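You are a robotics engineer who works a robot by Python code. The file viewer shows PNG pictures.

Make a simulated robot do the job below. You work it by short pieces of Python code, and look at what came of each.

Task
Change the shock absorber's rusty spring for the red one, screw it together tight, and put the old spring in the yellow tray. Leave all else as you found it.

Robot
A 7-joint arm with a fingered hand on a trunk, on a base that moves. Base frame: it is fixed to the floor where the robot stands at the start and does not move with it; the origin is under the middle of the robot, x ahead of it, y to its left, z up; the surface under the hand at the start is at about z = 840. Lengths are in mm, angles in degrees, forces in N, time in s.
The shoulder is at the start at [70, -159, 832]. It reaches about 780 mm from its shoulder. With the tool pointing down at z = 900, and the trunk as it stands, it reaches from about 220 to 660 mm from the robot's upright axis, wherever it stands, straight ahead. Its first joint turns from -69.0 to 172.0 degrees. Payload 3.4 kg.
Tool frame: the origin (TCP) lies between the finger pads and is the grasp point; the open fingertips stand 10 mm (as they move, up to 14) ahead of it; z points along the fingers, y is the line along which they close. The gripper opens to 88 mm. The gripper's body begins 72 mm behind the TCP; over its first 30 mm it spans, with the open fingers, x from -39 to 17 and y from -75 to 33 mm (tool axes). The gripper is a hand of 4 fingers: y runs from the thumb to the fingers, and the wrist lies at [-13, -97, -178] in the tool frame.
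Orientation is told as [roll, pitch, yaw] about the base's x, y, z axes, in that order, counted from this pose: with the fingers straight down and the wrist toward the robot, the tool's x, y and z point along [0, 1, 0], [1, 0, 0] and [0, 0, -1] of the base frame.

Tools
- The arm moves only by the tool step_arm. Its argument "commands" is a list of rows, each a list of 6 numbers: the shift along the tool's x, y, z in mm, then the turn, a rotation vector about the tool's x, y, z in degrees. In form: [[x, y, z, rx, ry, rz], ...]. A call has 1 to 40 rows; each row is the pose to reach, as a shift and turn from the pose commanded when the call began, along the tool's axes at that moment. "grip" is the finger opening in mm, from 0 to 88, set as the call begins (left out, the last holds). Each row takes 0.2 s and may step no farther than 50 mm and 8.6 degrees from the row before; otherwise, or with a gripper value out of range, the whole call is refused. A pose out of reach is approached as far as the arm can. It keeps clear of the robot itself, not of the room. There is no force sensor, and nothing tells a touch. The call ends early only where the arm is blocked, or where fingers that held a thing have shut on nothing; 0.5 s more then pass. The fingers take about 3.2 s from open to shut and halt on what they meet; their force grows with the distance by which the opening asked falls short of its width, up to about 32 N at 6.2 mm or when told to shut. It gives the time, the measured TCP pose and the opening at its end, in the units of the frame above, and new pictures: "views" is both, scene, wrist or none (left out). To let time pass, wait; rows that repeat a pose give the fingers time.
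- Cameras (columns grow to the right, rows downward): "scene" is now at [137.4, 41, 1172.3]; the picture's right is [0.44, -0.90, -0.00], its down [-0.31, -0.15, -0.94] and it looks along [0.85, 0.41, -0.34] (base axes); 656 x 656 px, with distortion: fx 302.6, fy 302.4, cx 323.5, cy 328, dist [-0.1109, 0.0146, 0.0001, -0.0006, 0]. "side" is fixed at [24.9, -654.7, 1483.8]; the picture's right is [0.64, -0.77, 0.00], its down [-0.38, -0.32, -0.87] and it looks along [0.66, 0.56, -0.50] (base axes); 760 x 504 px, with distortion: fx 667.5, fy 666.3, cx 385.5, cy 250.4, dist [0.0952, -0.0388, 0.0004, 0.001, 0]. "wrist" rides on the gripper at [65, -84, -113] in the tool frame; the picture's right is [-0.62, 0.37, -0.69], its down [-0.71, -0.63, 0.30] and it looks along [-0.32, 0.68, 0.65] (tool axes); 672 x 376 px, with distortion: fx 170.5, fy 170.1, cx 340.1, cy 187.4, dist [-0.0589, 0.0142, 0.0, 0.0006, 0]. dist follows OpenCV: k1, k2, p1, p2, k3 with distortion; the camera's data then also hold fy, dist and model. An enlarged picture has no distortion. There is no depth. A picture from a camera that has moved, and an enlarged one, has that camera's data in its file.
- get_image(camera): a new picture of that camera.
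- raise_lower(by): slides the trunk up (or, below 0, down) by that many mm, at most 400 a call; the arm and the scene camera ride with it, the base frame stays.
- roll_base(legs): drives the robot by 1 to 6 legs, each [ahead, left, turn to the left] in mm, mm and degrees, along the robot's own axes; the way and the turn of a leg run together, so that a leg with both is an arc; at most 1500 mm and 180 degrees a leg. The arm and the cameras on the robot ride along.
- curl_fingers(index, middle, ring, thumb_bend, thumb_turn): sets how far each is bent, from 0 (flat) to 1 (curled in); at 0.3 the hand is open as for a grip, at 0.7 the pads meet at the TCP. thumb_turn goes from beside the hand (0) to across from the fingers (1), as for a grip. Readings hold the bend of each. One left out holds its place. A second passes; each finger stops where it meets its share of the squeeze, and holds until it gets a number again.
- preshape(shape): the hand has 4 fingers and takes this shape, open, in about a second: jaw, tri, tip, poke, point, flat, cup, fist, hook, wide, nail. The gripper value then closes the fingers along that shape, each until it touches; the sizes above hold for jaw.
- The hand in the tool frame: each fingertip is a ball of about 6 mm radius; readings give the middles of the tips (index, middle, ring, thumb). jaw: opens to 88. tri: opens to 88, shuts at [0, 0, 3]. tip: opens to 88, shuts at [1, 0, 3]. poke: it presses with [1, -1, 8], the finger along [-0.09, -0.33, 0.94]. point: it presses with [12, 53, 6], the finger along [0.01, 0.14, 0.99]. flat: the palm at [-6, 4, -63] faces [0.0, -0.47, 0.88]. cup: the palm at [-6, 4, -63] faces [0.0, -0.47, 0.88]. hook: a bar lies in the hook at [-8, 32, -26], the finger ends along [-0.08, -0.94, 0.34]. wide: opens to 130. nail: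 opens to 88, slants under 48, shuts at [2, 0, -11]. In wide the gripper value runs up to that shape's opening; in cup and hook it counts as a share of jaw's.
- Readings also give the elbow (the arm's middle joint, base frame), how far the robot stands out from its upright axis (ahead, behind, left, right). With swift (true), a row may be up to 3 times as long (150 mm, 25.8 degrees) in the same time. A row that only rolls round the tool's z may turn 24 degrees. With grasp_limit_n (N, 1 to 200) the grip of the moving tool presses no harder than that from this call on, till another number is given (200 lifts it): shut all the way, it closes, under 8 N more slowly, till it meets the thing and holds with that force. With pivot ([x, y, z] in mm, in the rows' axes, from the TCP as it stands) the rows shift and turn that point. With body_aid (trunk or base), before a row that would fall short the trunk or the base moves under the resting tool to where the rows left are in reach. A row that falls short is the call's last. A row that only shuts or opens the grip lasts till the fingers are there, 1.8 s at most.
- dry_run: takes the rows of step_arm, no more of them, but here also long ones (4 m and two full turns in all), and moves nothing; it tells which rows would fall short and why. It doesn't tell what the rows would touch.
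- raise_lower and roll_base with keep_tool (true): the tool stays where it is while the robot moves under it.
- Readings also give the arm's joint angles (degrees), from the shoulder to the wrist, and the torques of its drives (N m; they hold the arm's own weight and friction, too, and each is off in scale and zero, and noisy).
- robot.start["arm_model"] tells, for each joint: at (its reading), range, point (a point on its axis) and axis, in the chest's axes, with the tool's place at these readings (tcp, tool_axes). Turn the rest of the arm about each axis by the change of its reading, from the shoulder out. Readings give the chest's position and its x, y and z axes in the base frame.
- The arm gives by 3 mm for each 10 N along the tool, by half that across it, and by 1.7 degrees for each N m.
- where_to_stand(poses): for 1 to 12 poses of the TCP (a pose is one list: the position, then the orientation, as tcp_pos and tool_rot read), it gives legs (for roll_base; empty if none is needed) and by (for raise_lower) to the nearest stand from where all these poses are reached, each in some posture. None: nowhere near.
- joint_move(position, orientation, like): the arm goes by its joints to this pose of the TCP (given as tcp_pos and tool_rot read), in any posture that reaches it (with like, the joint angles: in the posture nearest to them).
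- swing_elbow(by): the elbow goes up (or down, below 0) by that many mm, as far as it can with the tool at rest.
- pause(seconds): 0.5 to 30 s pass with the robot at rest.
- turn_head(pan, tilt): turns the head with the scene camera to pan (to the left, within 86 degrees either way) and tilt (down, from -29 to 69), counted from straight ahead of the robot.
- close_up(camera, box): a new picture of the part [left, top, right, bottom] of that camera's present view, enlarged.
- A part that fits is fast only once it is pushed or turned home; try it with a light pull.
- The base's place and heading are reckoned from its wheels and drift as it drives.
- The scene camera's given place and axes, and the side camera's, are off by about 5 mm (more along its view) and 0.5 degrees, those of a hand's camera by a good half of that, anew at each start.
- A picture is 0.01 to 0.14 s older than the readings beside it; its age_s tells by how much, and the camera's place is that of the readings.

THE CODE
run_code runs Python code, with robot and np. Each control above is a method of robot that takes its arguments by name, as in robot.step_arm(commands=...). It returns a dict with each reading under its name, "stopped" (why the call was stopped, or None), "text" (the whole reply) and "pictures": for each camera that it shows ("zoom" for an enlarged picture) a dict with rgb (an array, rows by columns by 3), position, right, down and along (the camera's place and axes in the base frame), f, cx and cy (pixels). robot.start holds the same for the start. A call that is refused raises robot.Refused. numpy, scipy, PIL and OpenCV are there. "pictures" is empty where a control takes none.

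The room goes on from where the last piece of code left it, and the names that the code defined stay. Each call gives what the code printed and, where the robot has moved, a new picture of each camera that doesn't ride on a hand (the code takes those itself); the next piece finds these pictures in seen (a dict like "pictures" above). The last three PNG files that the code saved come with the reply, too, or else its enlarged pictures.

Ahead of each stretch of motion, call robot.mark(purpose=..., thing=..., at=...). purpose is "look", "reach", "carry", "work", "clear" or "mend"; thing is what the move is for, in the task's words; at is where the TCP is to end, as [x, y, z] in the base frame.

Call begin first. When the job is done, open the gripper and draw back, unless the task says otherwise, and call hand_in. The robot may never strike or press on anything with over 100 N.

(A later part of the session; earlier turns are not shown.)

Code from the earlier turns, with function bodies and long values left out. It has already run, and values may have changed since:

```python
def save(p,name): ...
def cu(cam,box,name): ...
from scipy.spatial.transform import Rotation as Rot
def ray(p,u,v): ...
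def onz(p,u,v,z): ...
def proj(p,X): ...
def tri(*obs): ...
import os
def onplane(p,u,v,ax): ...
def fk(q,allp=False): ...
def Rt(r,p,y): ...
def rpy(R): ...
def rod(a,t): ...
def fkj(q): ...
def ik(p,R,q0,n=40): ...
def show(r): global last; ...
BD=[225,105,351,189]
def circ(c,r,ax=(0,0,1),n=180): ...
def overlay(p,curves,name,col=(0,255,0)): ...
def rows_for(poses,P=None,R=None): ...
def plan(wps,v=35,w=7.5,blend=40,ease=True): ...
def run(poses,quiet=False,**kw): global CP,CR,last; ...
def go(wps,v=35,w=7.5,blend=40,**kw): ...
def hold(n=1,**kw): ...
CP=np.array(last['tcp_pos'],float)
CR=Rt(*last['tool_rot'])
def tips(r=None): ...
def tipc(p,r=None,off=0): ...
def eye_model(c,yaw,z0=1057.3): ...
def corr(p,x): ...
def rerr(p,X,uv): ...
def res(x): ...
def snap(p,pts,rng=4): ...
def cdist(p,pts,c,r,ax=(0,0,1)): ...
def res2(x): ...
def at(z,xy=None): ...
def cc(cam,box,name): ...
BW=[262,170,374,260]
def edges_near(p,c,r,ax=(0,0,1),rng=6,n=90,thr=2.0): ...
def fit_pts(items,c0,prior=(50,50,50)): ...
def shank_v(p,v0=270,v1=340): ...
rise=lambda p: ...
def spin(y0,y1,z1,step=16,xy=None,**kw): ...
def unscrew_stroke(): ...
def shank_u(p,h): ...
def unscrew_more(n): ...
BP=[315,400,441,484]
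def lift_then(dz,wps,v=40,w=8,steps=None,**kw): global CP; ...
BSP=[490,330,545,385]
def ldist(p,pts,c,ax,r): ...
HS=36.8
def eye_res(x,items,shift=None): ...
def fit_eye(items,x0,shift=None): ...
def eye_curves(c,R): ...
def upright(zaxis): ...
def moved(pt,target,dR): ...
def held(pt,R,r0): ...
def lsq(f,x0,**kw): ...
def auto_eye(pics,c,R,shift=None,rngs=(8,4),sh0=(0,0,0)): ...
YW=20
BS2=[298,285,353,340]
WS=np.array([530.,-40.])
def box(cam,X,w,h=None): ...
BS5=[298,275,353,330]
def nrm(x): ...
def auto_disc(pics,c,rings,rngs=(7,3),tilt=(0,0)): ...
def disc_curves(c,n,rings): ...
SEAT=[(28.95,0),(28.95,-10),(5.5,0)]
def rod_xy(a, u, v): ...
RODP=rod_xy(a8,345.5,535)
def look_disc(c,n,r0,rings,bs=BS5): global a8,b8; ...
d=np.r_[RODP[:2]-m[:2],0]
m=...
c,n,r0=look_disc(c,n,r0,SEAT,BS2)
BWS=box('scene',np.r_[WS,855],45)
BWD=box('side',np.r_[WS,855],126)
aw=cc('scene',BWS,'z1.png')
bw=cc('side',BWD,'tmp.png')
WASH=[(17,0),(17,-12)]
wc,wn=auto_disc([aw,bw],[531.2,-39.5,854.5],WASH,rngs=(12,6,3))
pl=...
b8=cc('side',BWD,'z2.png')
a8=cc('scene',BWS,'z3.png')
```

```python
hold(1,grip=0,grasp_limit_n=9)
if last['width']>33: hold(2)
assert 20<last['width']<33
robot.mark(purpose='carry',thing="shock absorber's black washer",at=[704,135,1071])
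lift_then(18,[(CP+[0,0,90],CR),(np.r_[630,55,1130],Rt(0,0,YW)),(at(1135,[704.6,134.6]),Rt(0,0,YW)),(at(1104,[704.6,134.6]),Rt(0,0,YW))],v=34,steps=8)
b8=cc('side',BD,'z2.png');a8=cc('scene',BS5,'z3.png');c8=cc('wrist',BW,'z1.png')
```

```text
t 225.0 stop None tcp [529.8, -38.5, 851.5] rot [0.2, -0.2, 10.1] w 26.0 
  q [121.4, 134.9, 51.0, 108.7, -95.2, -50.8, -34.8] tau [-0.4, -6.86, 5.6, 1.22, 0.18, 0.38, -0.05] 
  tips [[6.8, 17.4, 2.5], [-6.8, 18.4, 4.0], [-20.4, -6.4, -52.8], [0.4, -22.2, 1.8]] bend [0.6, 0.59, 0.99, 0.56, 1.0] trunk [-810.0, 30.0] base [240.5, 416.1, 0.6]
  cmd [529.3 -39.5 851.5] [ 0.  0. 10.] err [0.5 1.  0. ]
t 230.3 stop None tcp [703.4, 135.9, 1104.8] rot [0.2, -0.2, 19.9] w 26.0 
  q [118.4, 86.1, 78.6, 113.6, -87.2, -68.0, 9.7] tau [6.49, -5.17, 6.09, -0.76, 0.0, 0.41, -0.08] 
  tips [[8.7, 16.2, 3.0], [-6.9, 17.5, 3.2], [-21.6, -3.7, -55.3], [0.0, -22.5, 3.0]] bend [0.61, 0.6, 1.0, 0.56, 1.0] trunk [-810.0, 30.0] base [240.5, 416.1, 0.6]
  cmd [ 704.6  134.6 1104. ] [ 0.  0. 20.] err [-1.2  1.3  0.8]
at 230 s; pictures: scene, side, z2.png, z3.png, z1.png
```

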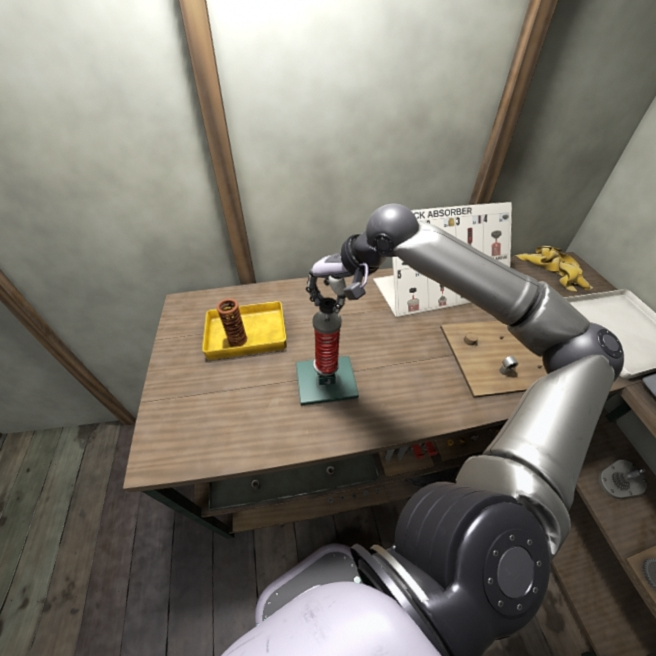

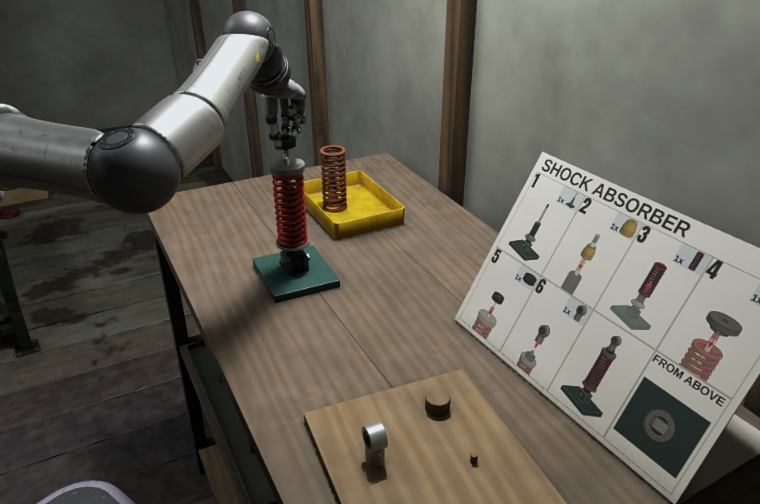

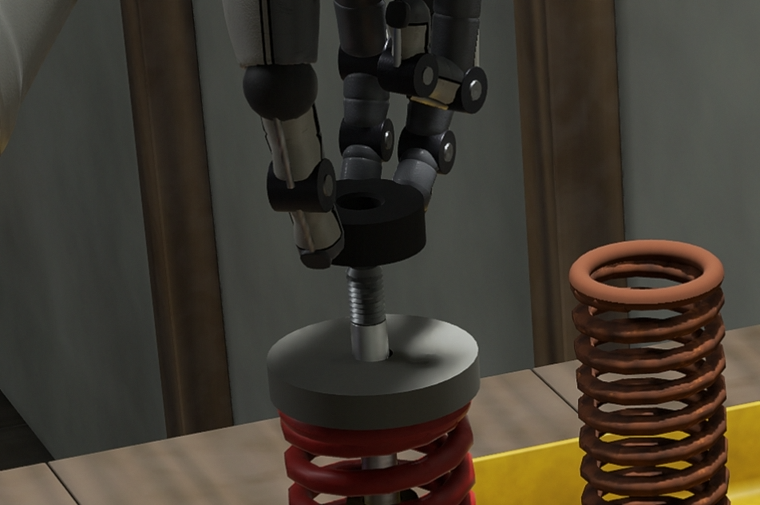

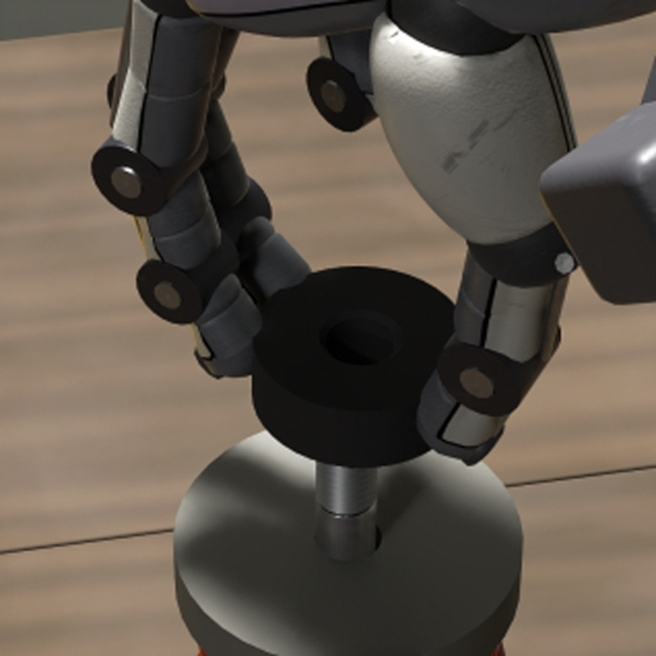

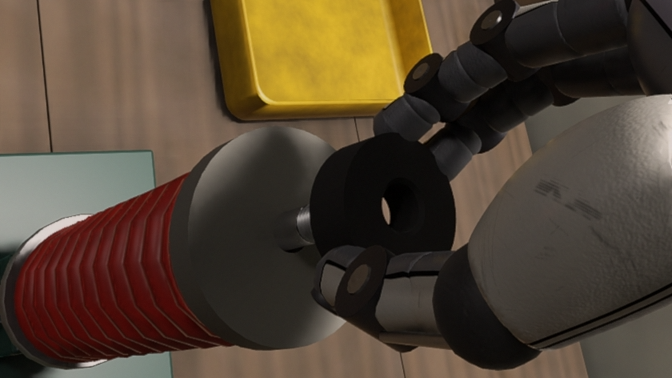

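```python
X,e=tri((b8,361,201),(a8,361,337));print(X,e)
c,n=auto_disc([b8,a8],X,WASH);r0=dict(last)
RODP=rod_xy(a8,346,500);print('rod',RODP,'mouth',c-12*n)
assert np.linalg.norm((c-RODP)[:2])<5 and np.degrees(np.linalg.norm(n[:2]))<6
go([moved(c-12*n,np.r_[RODP[:2],1089.5],upright(n))],v=4,w=1)
c,n,r0=look_disc(c,n,r0,WASH);m=c-12*n;print('mouth',m,m-RODP)
d=np.r_[RODP[:2]-m[:2],0]
if np.linalg.norm(d)<2:
    run([(CP+d*f-[0,0,z],CR) for f,z in [(.7,.5),(1,2),(1,4.5),(1,7.5),(1,10)]])
    c,n,r0=look_disc(c,n,r0,WASH);m=c-12*n;print('mouth',m,m-RODP)
```

```text
[ 702.95  133.31 1106.17] [0.11125000947203068, 0.11125000947187492]
disc top [ 702.78  133.47 1106.34] tilt [ 0.1  -1.37] inl 118 159
rod [ 703.88  135.1  1087.36] mouth [ 702.76  133.76 1094.34]
t 231.5 stop None tcp [704.7, 137.6, 1097.9] rot [-1.0, 0.1, 19.9] w 26.0 
  q [118.1, 85.9, 78.0, 114.5, -89.0, -67.6, 10.4] tau [5.73, -4.94, 6.05, -0.67, -0.11, 0.5, -0.03] 
  tips [[6.5, 17.6, 3.6], [-8.8, 18.0, 3.4], [-21.6, -3.7, -55.3], [1.3, -21.4, 2.6]] bend [0.6, 0.59, 1.0, 0.56, 1.0] trunk [-810.0, 30.0] base [240.5, 416.1, 0.6]
  cmd [ 705.69  136.2  1099.11] [-1.32  0.38 20.  ] err [-0.99  1.4  -1.21]
disc top [ 703.43  134.92 1100.76] tilt [0.56 0.57] inl 132 166
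mouth [ 703.31  134.8  1088.76] [-0.56 -0.3   1.4 ]
t 233.0 stop None tcp [704.9, 137.1, 1090.0] rot [-1.0, 0.1, 19.9] w 26.0 
  q [117.3, 86.1, 77.1, 114.8, -89.8, -66.2, 10.5] tau [5.58, -4.71, 5.85, -1.04, -0.22, 0.48, -0.1] 
  tips [[6.7, 16.1, 2.3], [-8.8, 18.0, 3.4], [-21.6, -3.7, -55.3], [-0.1, -22.3, 1.5]] bend [0.61, 0.59, 1.0, 0.56, 1.0] trunk [-810.0, 30.0] base [240.4, 416.1, 0.6]
  cmd [ 706.26  136.5  1089.11] [-1.32  0.38 20.  ] err [-1.36  0.6   0.89]
disc top [ 704.65  134.84 1092.27] tilt [ 1.36 -0.2 ] inl 124 167
mouth [ 704.37  134.88 1080.27] [ 0.49 -0.22 -7.08]
at 233 s; pictures: scene, side, z2.png, z3.png
```

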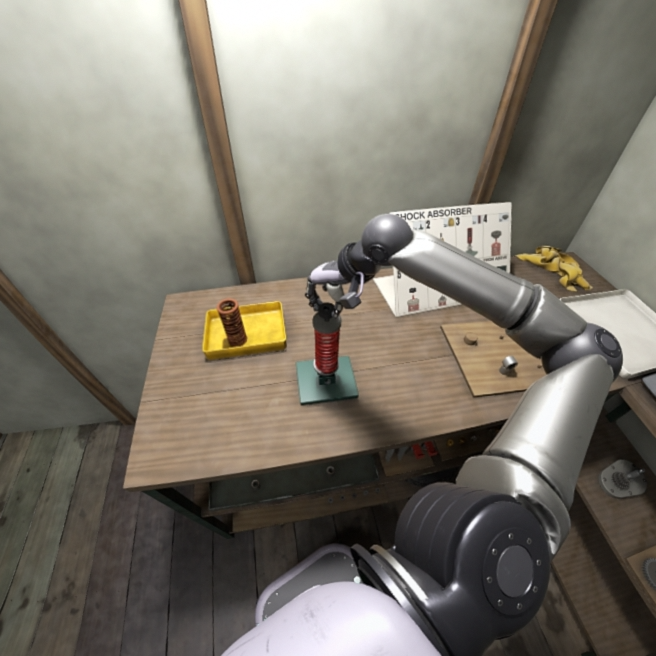

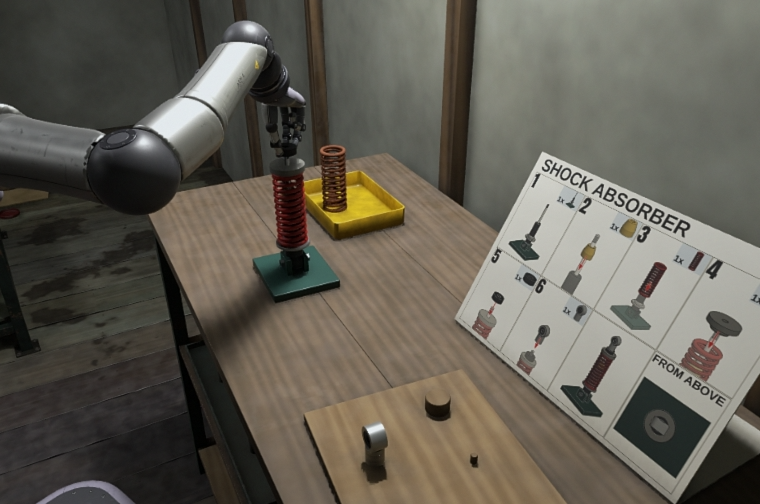

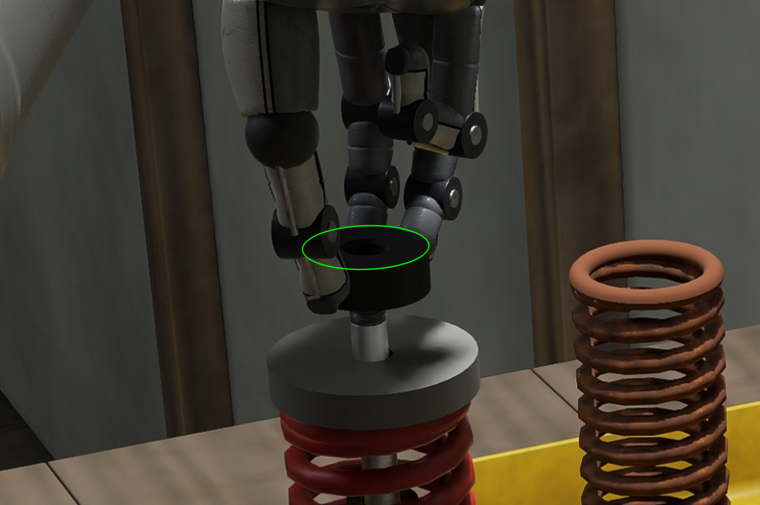

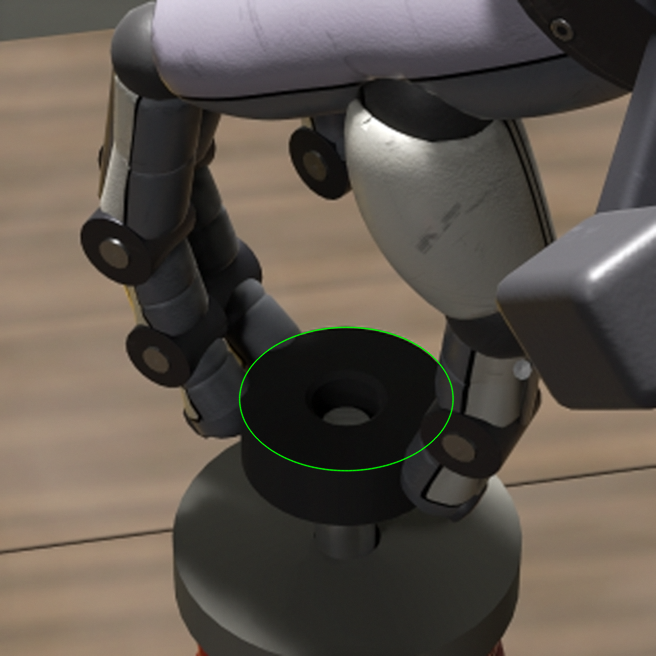

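```python
go([(CP+[-0.4,0.1,-(c[2]-1073.3+0.8)],CR)],v=5)
c,n,r0=look_disc(c,n,r0,WASH,BS2)
pg3=cc('side',BP,'tmp.png');a13=cc('scene',BSP,'z1.png');os.remove('tmp.png')
ec,eR,_=auto_eye([pg3,a13],np.array([463.5,-263.4,890.3]),Rot.from_euler('z',-24.8,degrees=True).as_matrix())
overlay(a13,eye_curves(ec,eR),'z1.png')
```

```text
t 234.5 stop None tcp [704.4, 138.0, 1072.1] rot [-1.1, 0.0, 19.9] w 26.0 
  q [115.9, 87.1, 75.3, 116.0, -91.7, -63.2, 10.9] tau [4.54, -4.62, 4.69, -0.39, -0.05, 0.31, -0.04] 
  tips [[6.7, 16.1, 2.3], [-8.8, 18.0, 3.4], [-21.6, -3.7, -55.3], [-0.1, -22.3, 1.5]] bend [0.61, 0.59, 1.0, 0.56, 1.0] trunk [-810.0, 30.0] base [240.5, 416.0, 0.6]
  cmd [ 705.86  136.6  1069.34] [-1.32  0.38 20.  ] err [-1.46  1.4   2.76]
disc top [ 704.09  134.87 1073.38] tilt [0.08 0.11] inl 122 161
eye c [ 463.3  -263.45  890.51] tilt xy,yaw [ -0.18   0.04 -24.41] wrist shift [0. 0. 0.] bottom [ 463.27 -263.57  853.71] inliers 180 212
at 235 s; pictures: scene, side, z2.png, z3.png, z1.png
```

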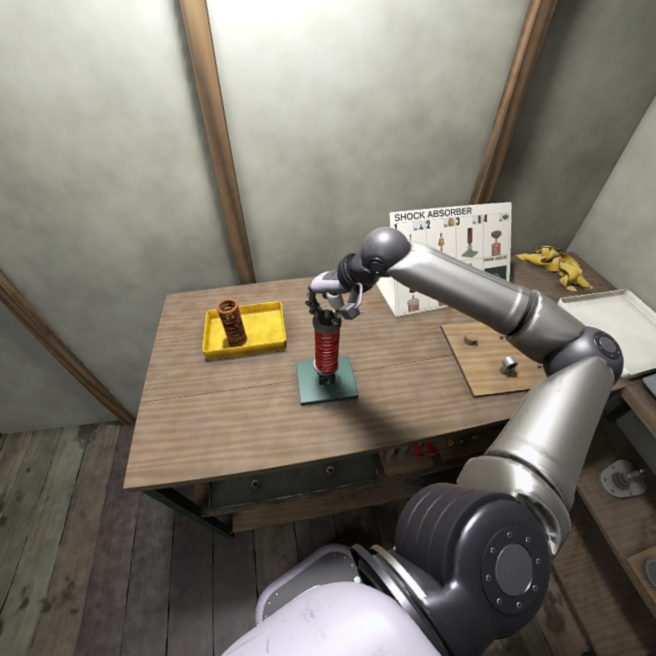

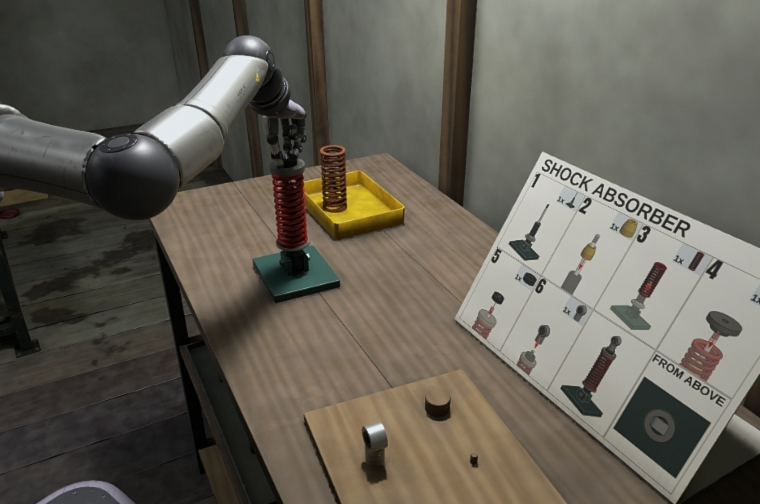

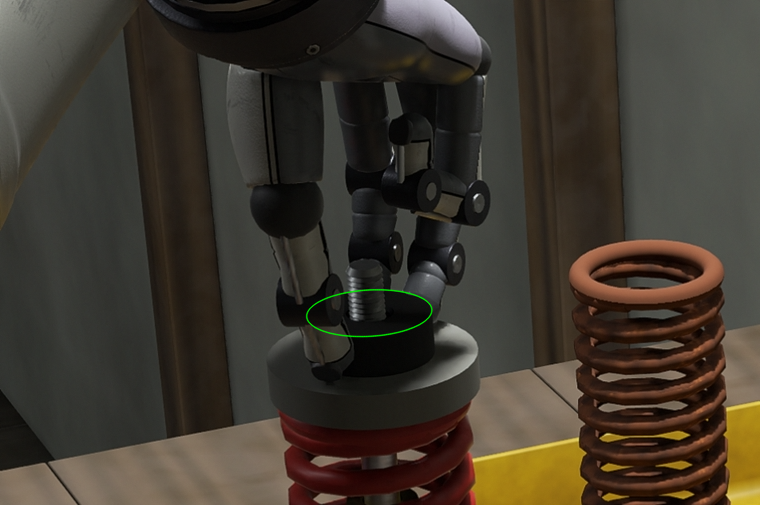

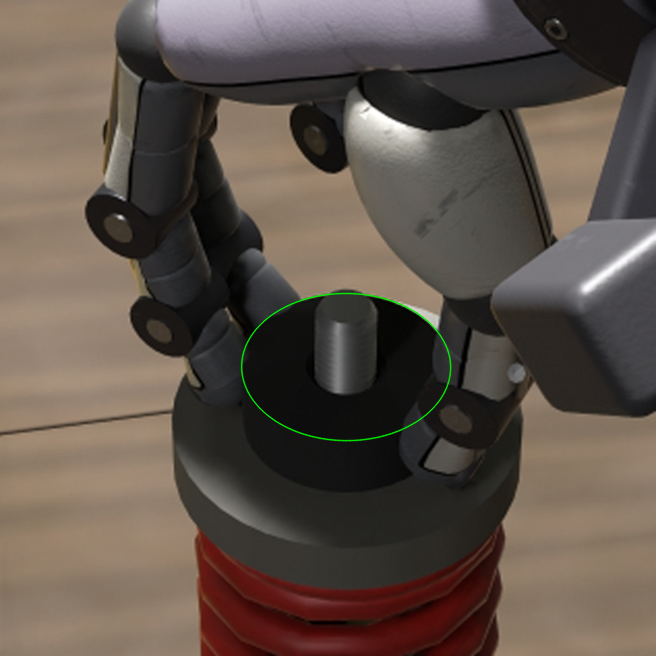

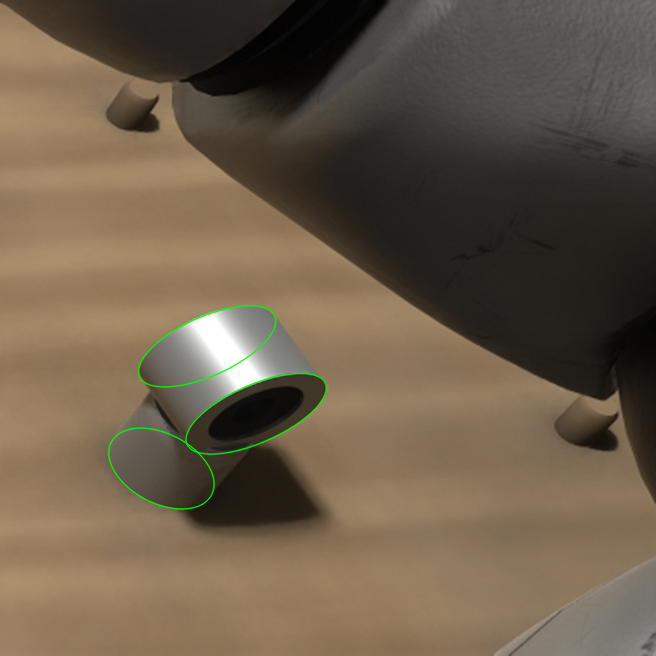

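```python
robot.mark(purpose='clear',thing="shock absorber's black washer",at=[705,136,1130])
hold(1,grip=52,quiet=True)
g=ec[:2]+[-0.3,-1.8]
robot.mark(purpose='reach',thing="shock absorber's top eye",at=[463,-265,891])
go([(np.r_[CP[:2],1135],Rt(0,0,YW)),(np.r_[630,20,1125],Rt(0,0,5)),(np.r_[g,980],Rt(0,0,-24.5)),(np.r_[g,891.0],Rt(0,0,-24.5))],v=36,blend=30)
pg3=cc('side',BP,'z2.png');a13=cc('scene',BSP,'z3.png');c13=cc('wrist',BW,'z1.png')
overlay(pg3,tipc(pg3),'z2.png');overlay(a13,tipc(a13),'z3.png')
ec,eR,sh=auto_eye([pg3,a13,c13],ec,eR,shift=c13,sh0=(-1.3,-.6,-1.3),rngs=(12,6,4))
print('eye in tool',Rt(*last['tool_rot']).T@(ec+sh-np.array(last['tcp_pos'])))
```

```text
t 240.9 stop None tcp [462.7, -265.2, 887.6] rot [0.2, 0.1, -24.6] w 53.4 
  q [131.1, 125.7, 64.1, 67.0, -94.8, -57.4, -33.9] tau [-0.38, -11.86, 5.39, 1.4, 0.2, 0.39, -0.03] 
  tips [[6.7, 32.6, 4.3], [-8.1, 31.6, 2.7], [-21.2, -5.6, -46.8], [-1.0, -33.1, 2.7]] bend [0.46, 0.46, 0.95, 0.46, 1.0] trunk [-810.0, 30.0] base [240.5, 416.1, 0.6]
  cmd [ 463.   -265.25  891.  ] [  0.    0.  -24.5] err [-0.3   0.05 -3.4 ]
eye c [ 463.48 -263.36  890.59] tilt xy,yaw [ -0.05  -0.21 -24.42] wrist shift [-1.1  -1.3   0.82] bottom [ 463.62 -263.39  853.79] inliers 244 313
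eye in tool [ 0.38 -0.52 -3.81]
at 241 s; pictures: scene, side, z1.png, z2.png, z3.png
```

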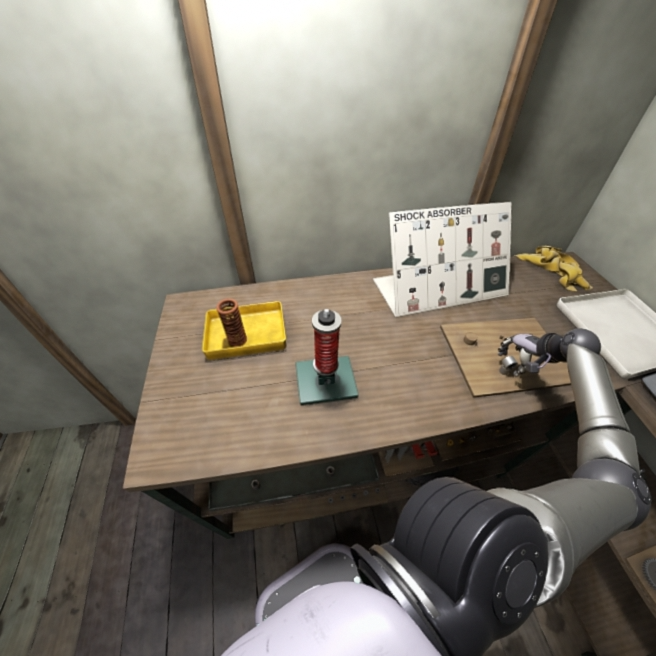

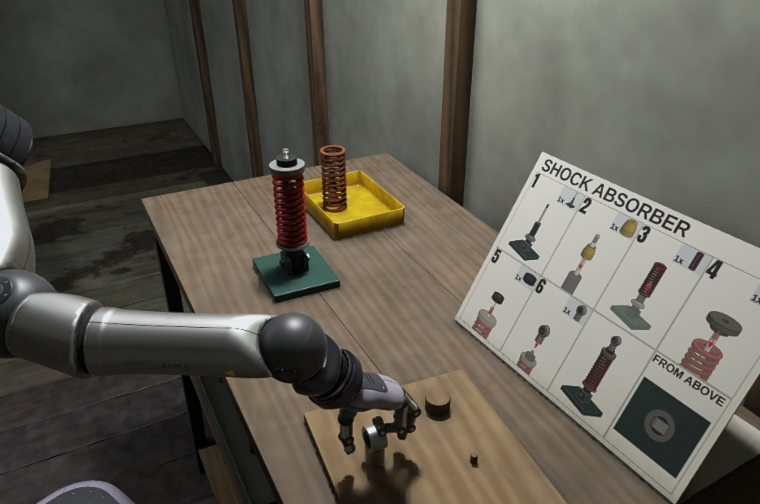

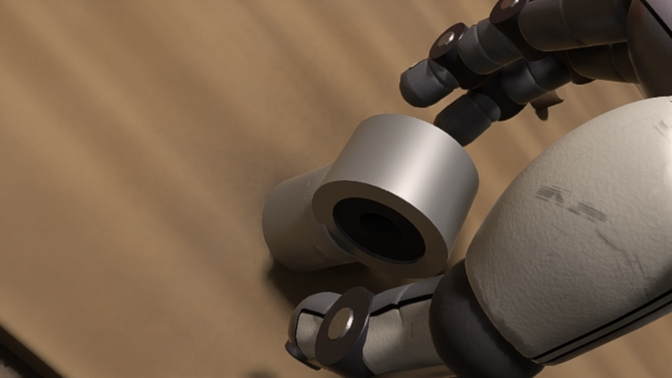

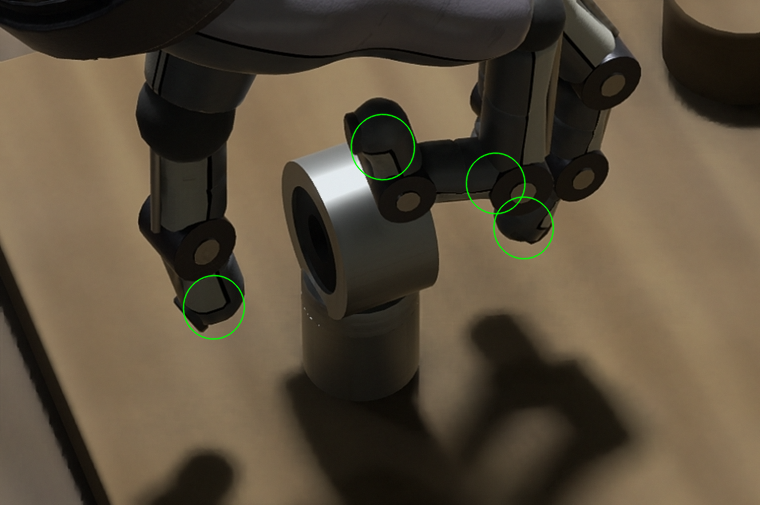

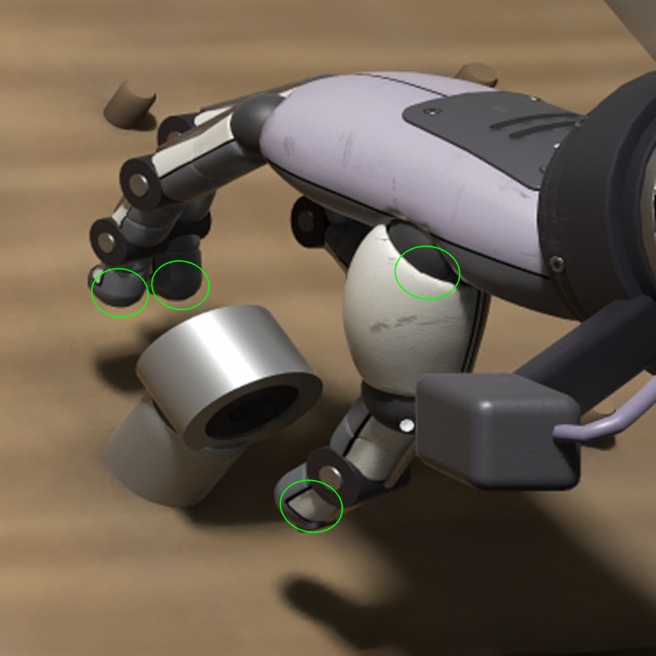

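```python
run([(CP+[0,0,2.5],CR)]*7,grip=0,grasp_limit_n=14)
pg3=cc('side',BP,'z2.png');a13=cc('scene',BSP,'z3.png');c13=cc('wrist',BW,'z1.png')
ec,eR,sh=auto_eye([pg3,a13,c13],ec,eR,shift=c13,sh0=sh,rngs=(12,6,4));r0=dict(last)
print('eye in tool',Rt(*last['tool_rot']).T@(ec+sh-np.array(last['tcp_pos'])))
wp=[(CP+[0,0,100],CR),(np.r_[590,-50,1160],Rt(0,0,60)),(at(1165),Rt(0,0,150)),(at(1134),Rt(0,0,150))]
pl=plan(wp,v=36,w=8);print(len(pl));print(robot.dry_run(commands=rows_for(pl))['text'])
```

```text
t 243.0 stop None tcp [464.1, -266.5, 891.2] rot [0.0, 0.0, -24.5] w 11.7 
  q [130.9, 125.6, 64.5, 67.0, -94.7, -57.6, -33.9] tau [-0.68, -10.42, 5.35, 0.92, 0.01, 0.18, -0.11] 
  tips [[7.1, 10.7, 4.2], [-7.4, 9.7, 3.3], [-21.2, -6.0, -49.0], [-0.1, -14.5, 2.3]] bend [0.66, 0.66, 0.97, 0.63, 1.0] trunk [-810.0, 30.0] base [240.5, 416.0, 0.6]
  cmd [ 463.   -265.25  893.5 ] [  0.    0.  -24.5] err [ 1.1  -1.25 -2.3 ]
eye c [ 462.42 -262.95  890.93] tilt xy,yaw [  0.26  -2.01 -23.71] wrist shift [-1.36 -2.33 -1.  ] bottom [ 463.71 -262.78  854.16] inliers 170 276
eye in tool [-0.15 -3.27  1.26]
28
every row is in reach
fingertips at the last pose, as now bent (base frame): [[691.0, 134.0, 1129.0], [698.0, 146.0, 1130.0], [719.0, 151.0, 1182.0], [715.0, 128.0, 1131.0]]
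at 243 s; pictures: scene, side, z2.png, z3.png, z1.png
```

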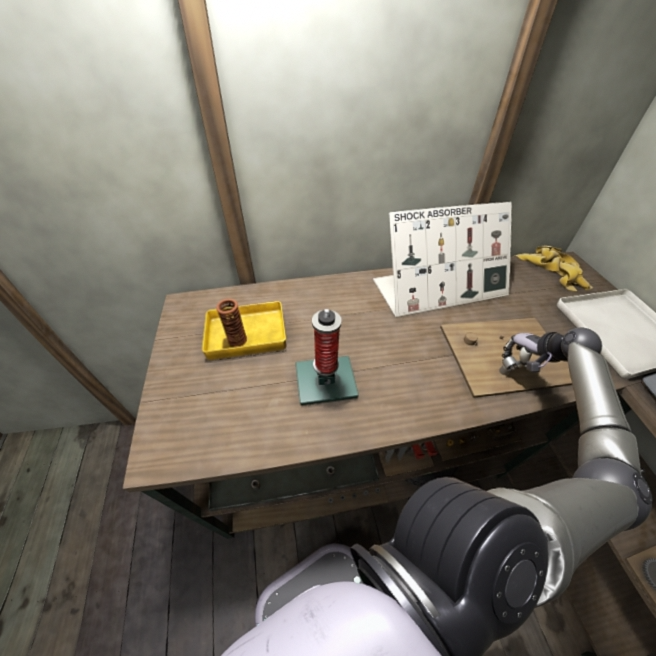

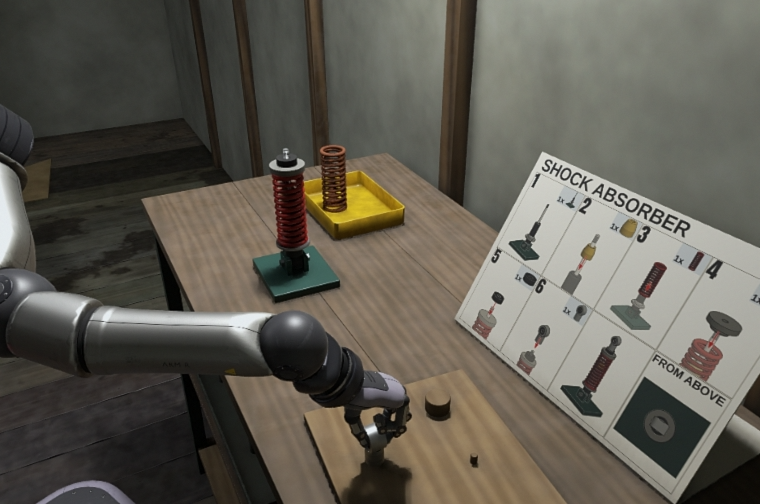

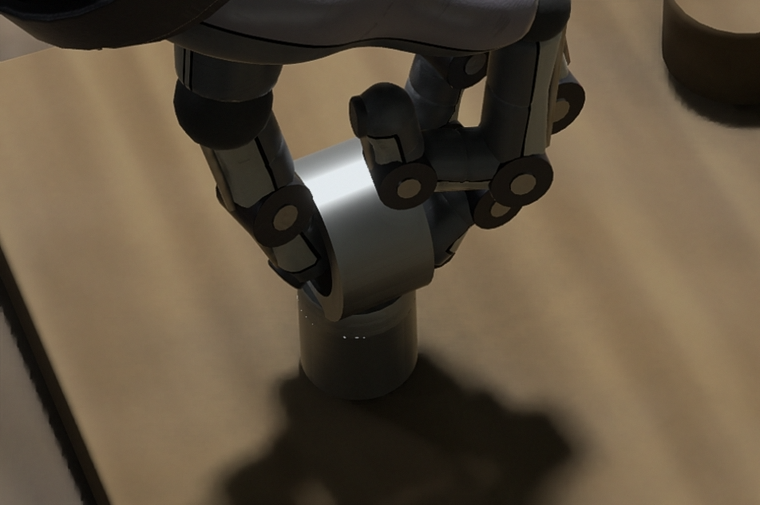

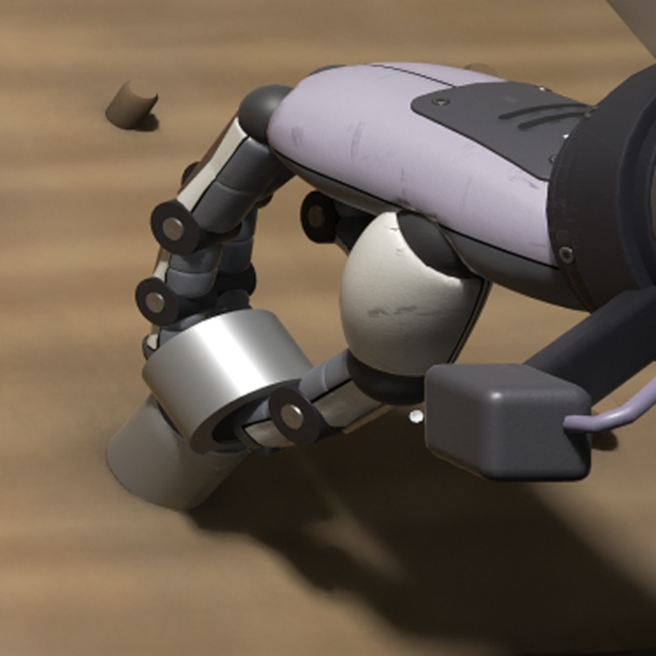

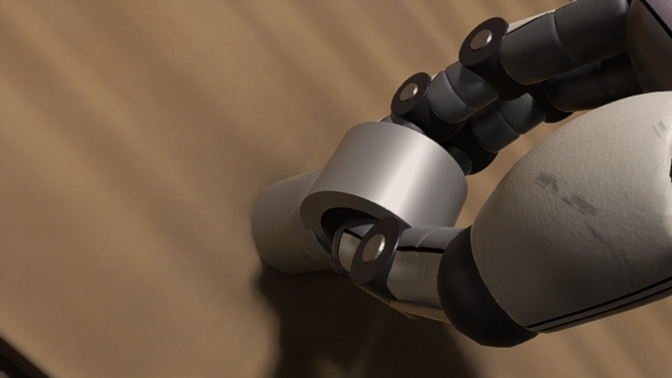

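```python
robot.mark(purpose='carry',thing="shock absorber's top eye",at=[704,135,1117])
lift_then(18,wp,v=36,w=8,steps=6)
def look_eye(c,R,r0,rngs=(14,7,4),sh0=(0,0,0)):
    global b8,a8,c8
    g=held(c,R,r0)
    b8=cc('side',BD,'z2.png');a8=cc('scene',BS5,'z3.png');c8=cc('wrist',BW,'z1.png')
    for p in (b8,a8,c8): p['rgb']=np.clip(255*(p['rgb']/255.)**0.7*1.2,0,255).astype(np.uint8)
    c,R,s=auto_eye([b8,a8,c8],*g,shift=c8,rngs=rngs,sh0=sh0)
    overlay(b8,eye_curves(c,R),'z2.png');overlay(a8,eye_curves(c,R),'z3.png');overlay(c8,eye_curves(c+s,R),'z1.png')
    return c,R,dict(last)
ec,eR,r0=look_eye(ec+sh,eR,r0)
```

```text
t 249.9 stop None tcp [702.1, 134.6, 1133.4] rot [0.0, 0.1, 150.0] w 10.0 
  q [137.2, 23.9, 4.4, 60.6, -6.9, -110.3, -156.6] tau [11.08, -4.59, 2.14, -3.91, 0.04, -0.16, -0.07] 
  tips [[7.9, 8.5, 3.1], [-6.6, 8.3, 3.3], [-20.6, -3.6, -54.2], [1.6, -14.9, 2.4]] bend [0.66, 0.67, 1.0, 0.62, 1.0] trunk [-810.0, 30.0] base [240.4, 416.0, 0.6]
  cmd [ 703.9  135.1 1134. ] [  0.   0. 150.] err [-1.8 -0.5 -0.6]
eye c [ 705.32  132.65 1131.7 ] tilt xy,yaw [ -0.67  -3.93 150.85] wrist shift [-0.02  0.51 -3.4 ] bottom [ 707.84  132.22 1094.99] inliers 160 231
at 250 s; pictures: scene, side, z2.png, z3.png, z1.png
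```

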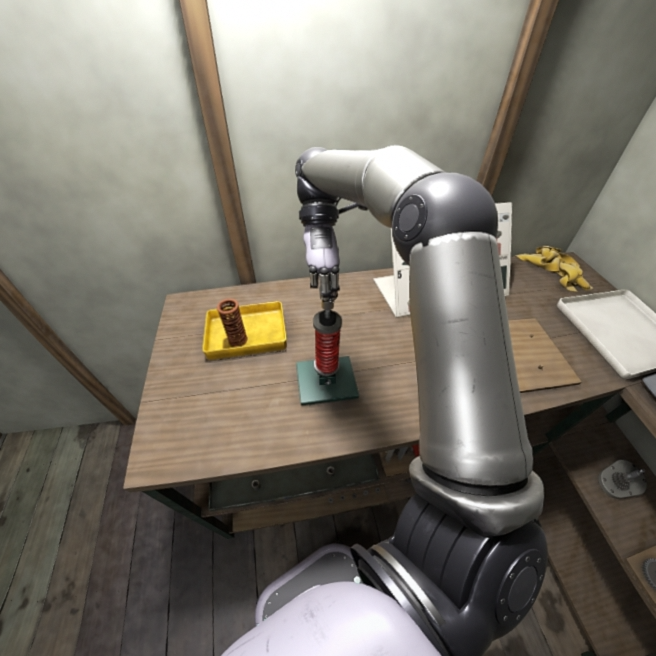

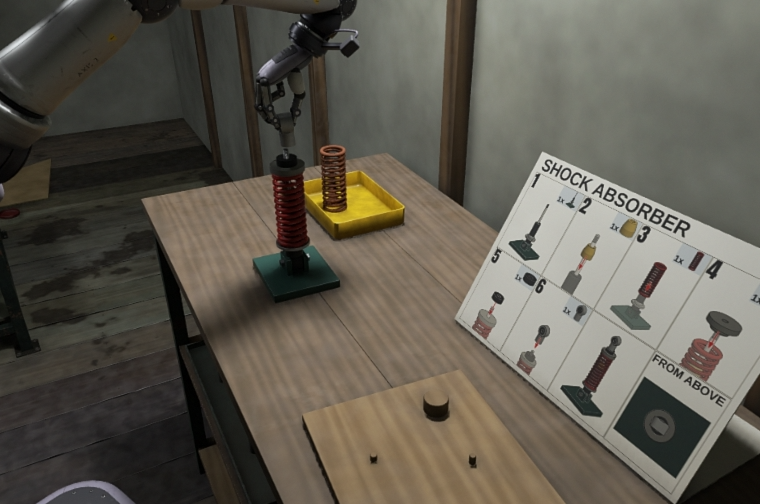

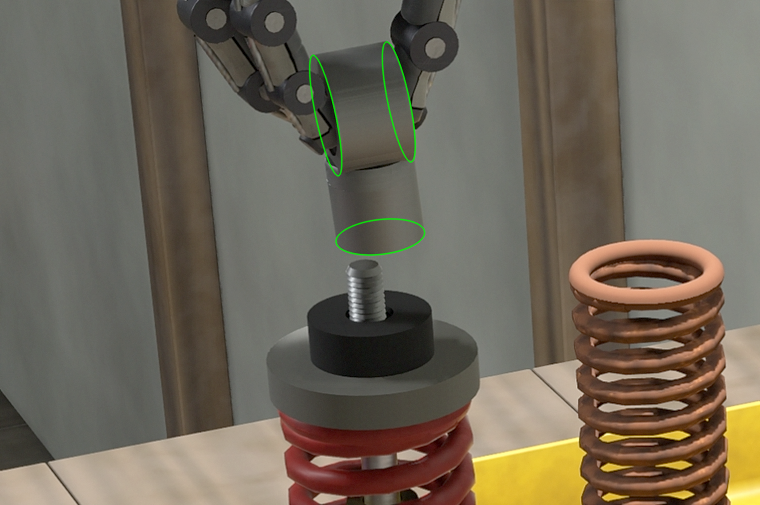

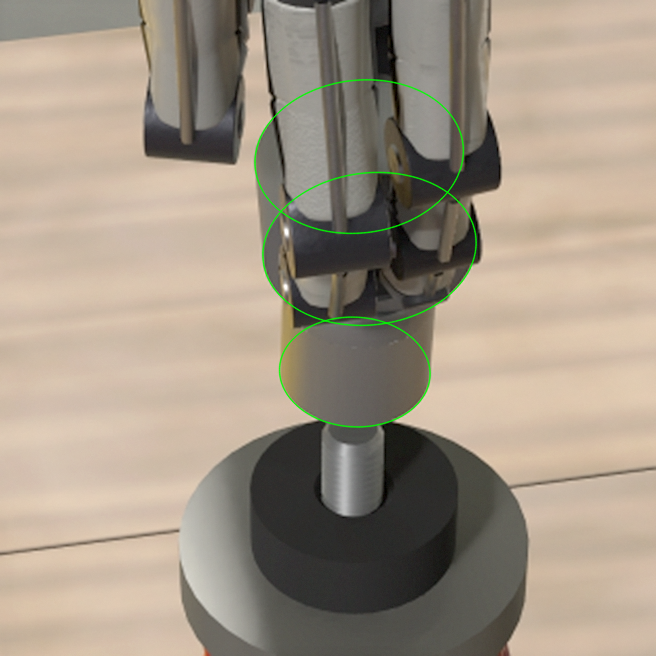

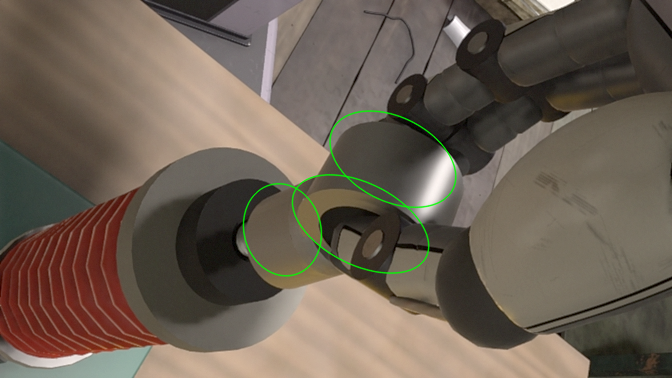

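```python
ec,eR,_=auto_eye([b8,a8],ec,eR,rngs=(5,3))
best=None
for s0 in ([0,-1.5,-1],[1,-1,-1.5],[0.5,-2,0]):
    auto_eye([b8,a8,c8],ec,eR,shift=c8,rngs=(6,3),sh0=s0)
RODP=rod_xy(a8,352.5,470);print(RODP)
m=ec-HS*eR[:,2]
for k in (1.0,0.75,0.5):
    dR=Rot.from_rotvec(Rot.from_matrix(upright(eR[:,2])).as_rotvec()*k).as_matrix()
    print(k,robot.dry_run(commands=rows_for([moved(m,np.r_[RODP[:2],1090],dR),moved(m,np.r_[RODP[:2],1077],dR)]))['text'].split('\n')[0])
```

```text
eye c [ 705.31  132.67 1131.69] tilt xy,yaw [ -0.71  -3.97 150.98] wrist shift [0. 0. 0.] bottom [ 707.86  132.22 1094.98] inliers 141 173
eye c [ 705.3   132.68 1131.69] tilt xy,yaw [ -0.72  -4.   151.09] wrist shift [ 0.11  0.25 -3.25] bottom [ 707.86  132.22 1094.99] inliers 166 224
eye c [ 705.3   132.68 1131.69] tilt xy,yaw [ -0.76  -3.97 151.03] wrist shift [ 1.67 -2.66  0.83] bottom [ 707.85  132.19 1094.98] inliers 162 219
eye c [ 705.29  132.7  1131.7 ] tilt xy,yaw [ -0.77  -4.01 151.17] wrist shift [ 1.82 -3.06  1.26] bottom [ 707.86  132.21 1094.99] inliers 160 221
[ 703.82  135.04 1087.39]
1.0 every row is in reach
0.75 every row is in reach
0.5 every row is in reach
at 250 s; pictures: scene, side
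```

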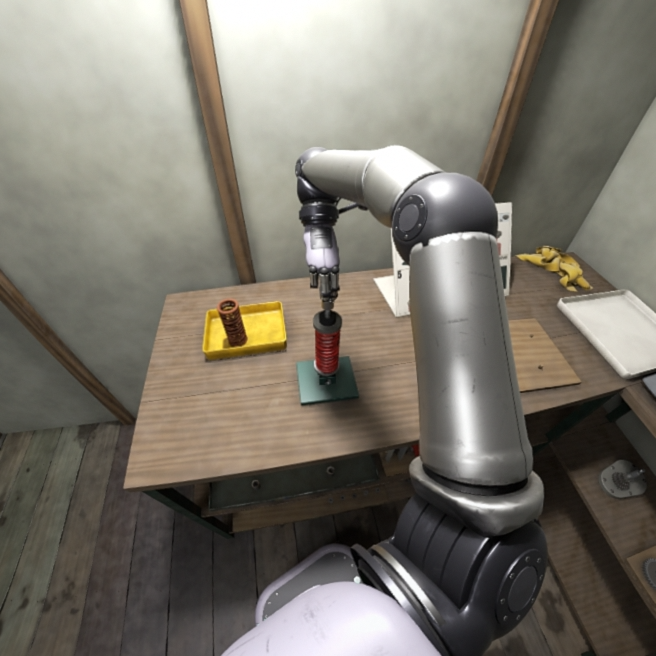

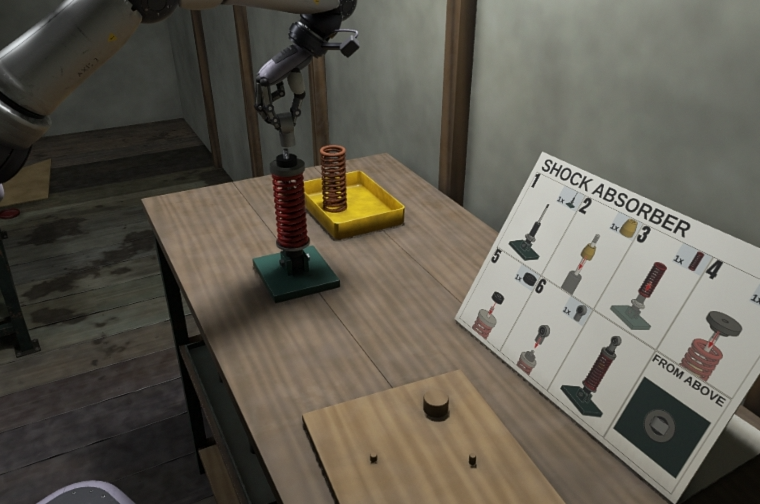

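```python
def look_eye(c,R,r0,rngs=(12,6,3)):
    global b8,a8,c8,braw
    g=held(c,R,r0)
    b8=cc('side',BD,'z2.png');a8=cc('scene',BS5,'z3.png');braw=dict(b8)
    for p in (b8,a8): p['rgb']=np.clip(255*(p['rgb']/255.)**0.7*1.2,0,255).astype(np.uint8)
    c,R,s=auto_eye([b8,a8],*g,rngs=rngs)
    overlay(b8,eye_curves(c,R),'z2.png');overlay(a8,eye_curves(c,R),'z3.png')
    return c,R,dict(last)
Rz=lambda a:Rot.from_euler('z',a,degrees=True).as_matrix()
go([moved(m,np.r_[RODP[:2],1090.5],Rz(2)@upright(eR[:,2]))],v=3,w=1.5)
ec,eR,r0=look_eye(ec,eR,r0);m=ec-HS*eR[:,2];print('mouth',m-RODP)
d=np.r_[RODP[:2]-m[:2],0]
if np.linalg.norm(d)<1.8:
    dz=m[2]-1078.0
    run([(CP+d*f-[0,0,dz*t],CR) for f,t in [(.7,.03),(1,.13),(1,.3),(1,.5),(1,.7),(1,.88),(1,1)]])
    ec,eR,r0=look_eye(ec,eR,r0);m=ec-HS*eR[:,2];print('mouth',m-RODP,'rise',rise(braw))
```

```text
t 251.7 stop None tcp [702.3, 137.9, 1129.0] rot [1.1, -3.9, 151.9] w 10.0 
  q [133.2, 23.1, 5.5, 56.4, -6.7, -115.1, -157.8] tau [11.42, -4.6, 2.06, -4.13, 0.18, -0.29, -0.03] 
  tips [[7.9, 8.5, 3.1], [-6.6, 8.3, 3.3], [-20.6, -3.6, -54.2], [1.6, -14.9, 2.4]] bend [0.66, 0.67, 1.0, 0.62, 1.0] trunk [-810.0, 30.0] base [240.5, 416.1, 0.6]
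  cmd [ 702.47  137.33 1129.85] [  1.37  -3.8  151.95] err [-0.17  0.57 -0.85]
eye c [ 704.7   135.27 1127.79] tilt xy,yaw [  0.23   0.03 152.92] wrist shift [0. 0. 0.] bottom [ 704.68  135.42 1090.99] inliers 136 159
mouth [0.87 0.38 3.59]
t 253.4 stop None tcp [701.1, 137.6, 1117.3] rot [1.1, -3.9, 151.9] w 9.7 
  q [133.0, 23.6, 5.4, 58.3, -7.2, -113.0, -158.0] tau [10.5, -3.11, 1.25, -2.96, -0.21, -0.17, -0.03] 
  tips [[7.9, 8.5, 3.1], [-7.7, 8.1, 2.8], [-20.6, -3.6, -54.2], [1.6, -14.9, 2.4]] bend [0.66, 0.68, 1.0, 0.62, 1.0] trunk [-810.0, 30.0] base [240.5, 416.1, 0.6]
  cmd [ 701.61  136.95 1116.87] [  1.37  -3.8  151.95] err [-0.51  0.65  0.43]
eye c [ 703.79  135.19 1116.03] tilt xy,yaw [  0.17   0.25 150.38] wrist shift [0. 0. 0.] bottom [ 703.63  135.3  1079.23] inliers 122 164
mouth [-0.19  0.27 -8.16] rise 5.904367084071684
at 253 s; pictures: scene, side, z2.png, z3.png
```

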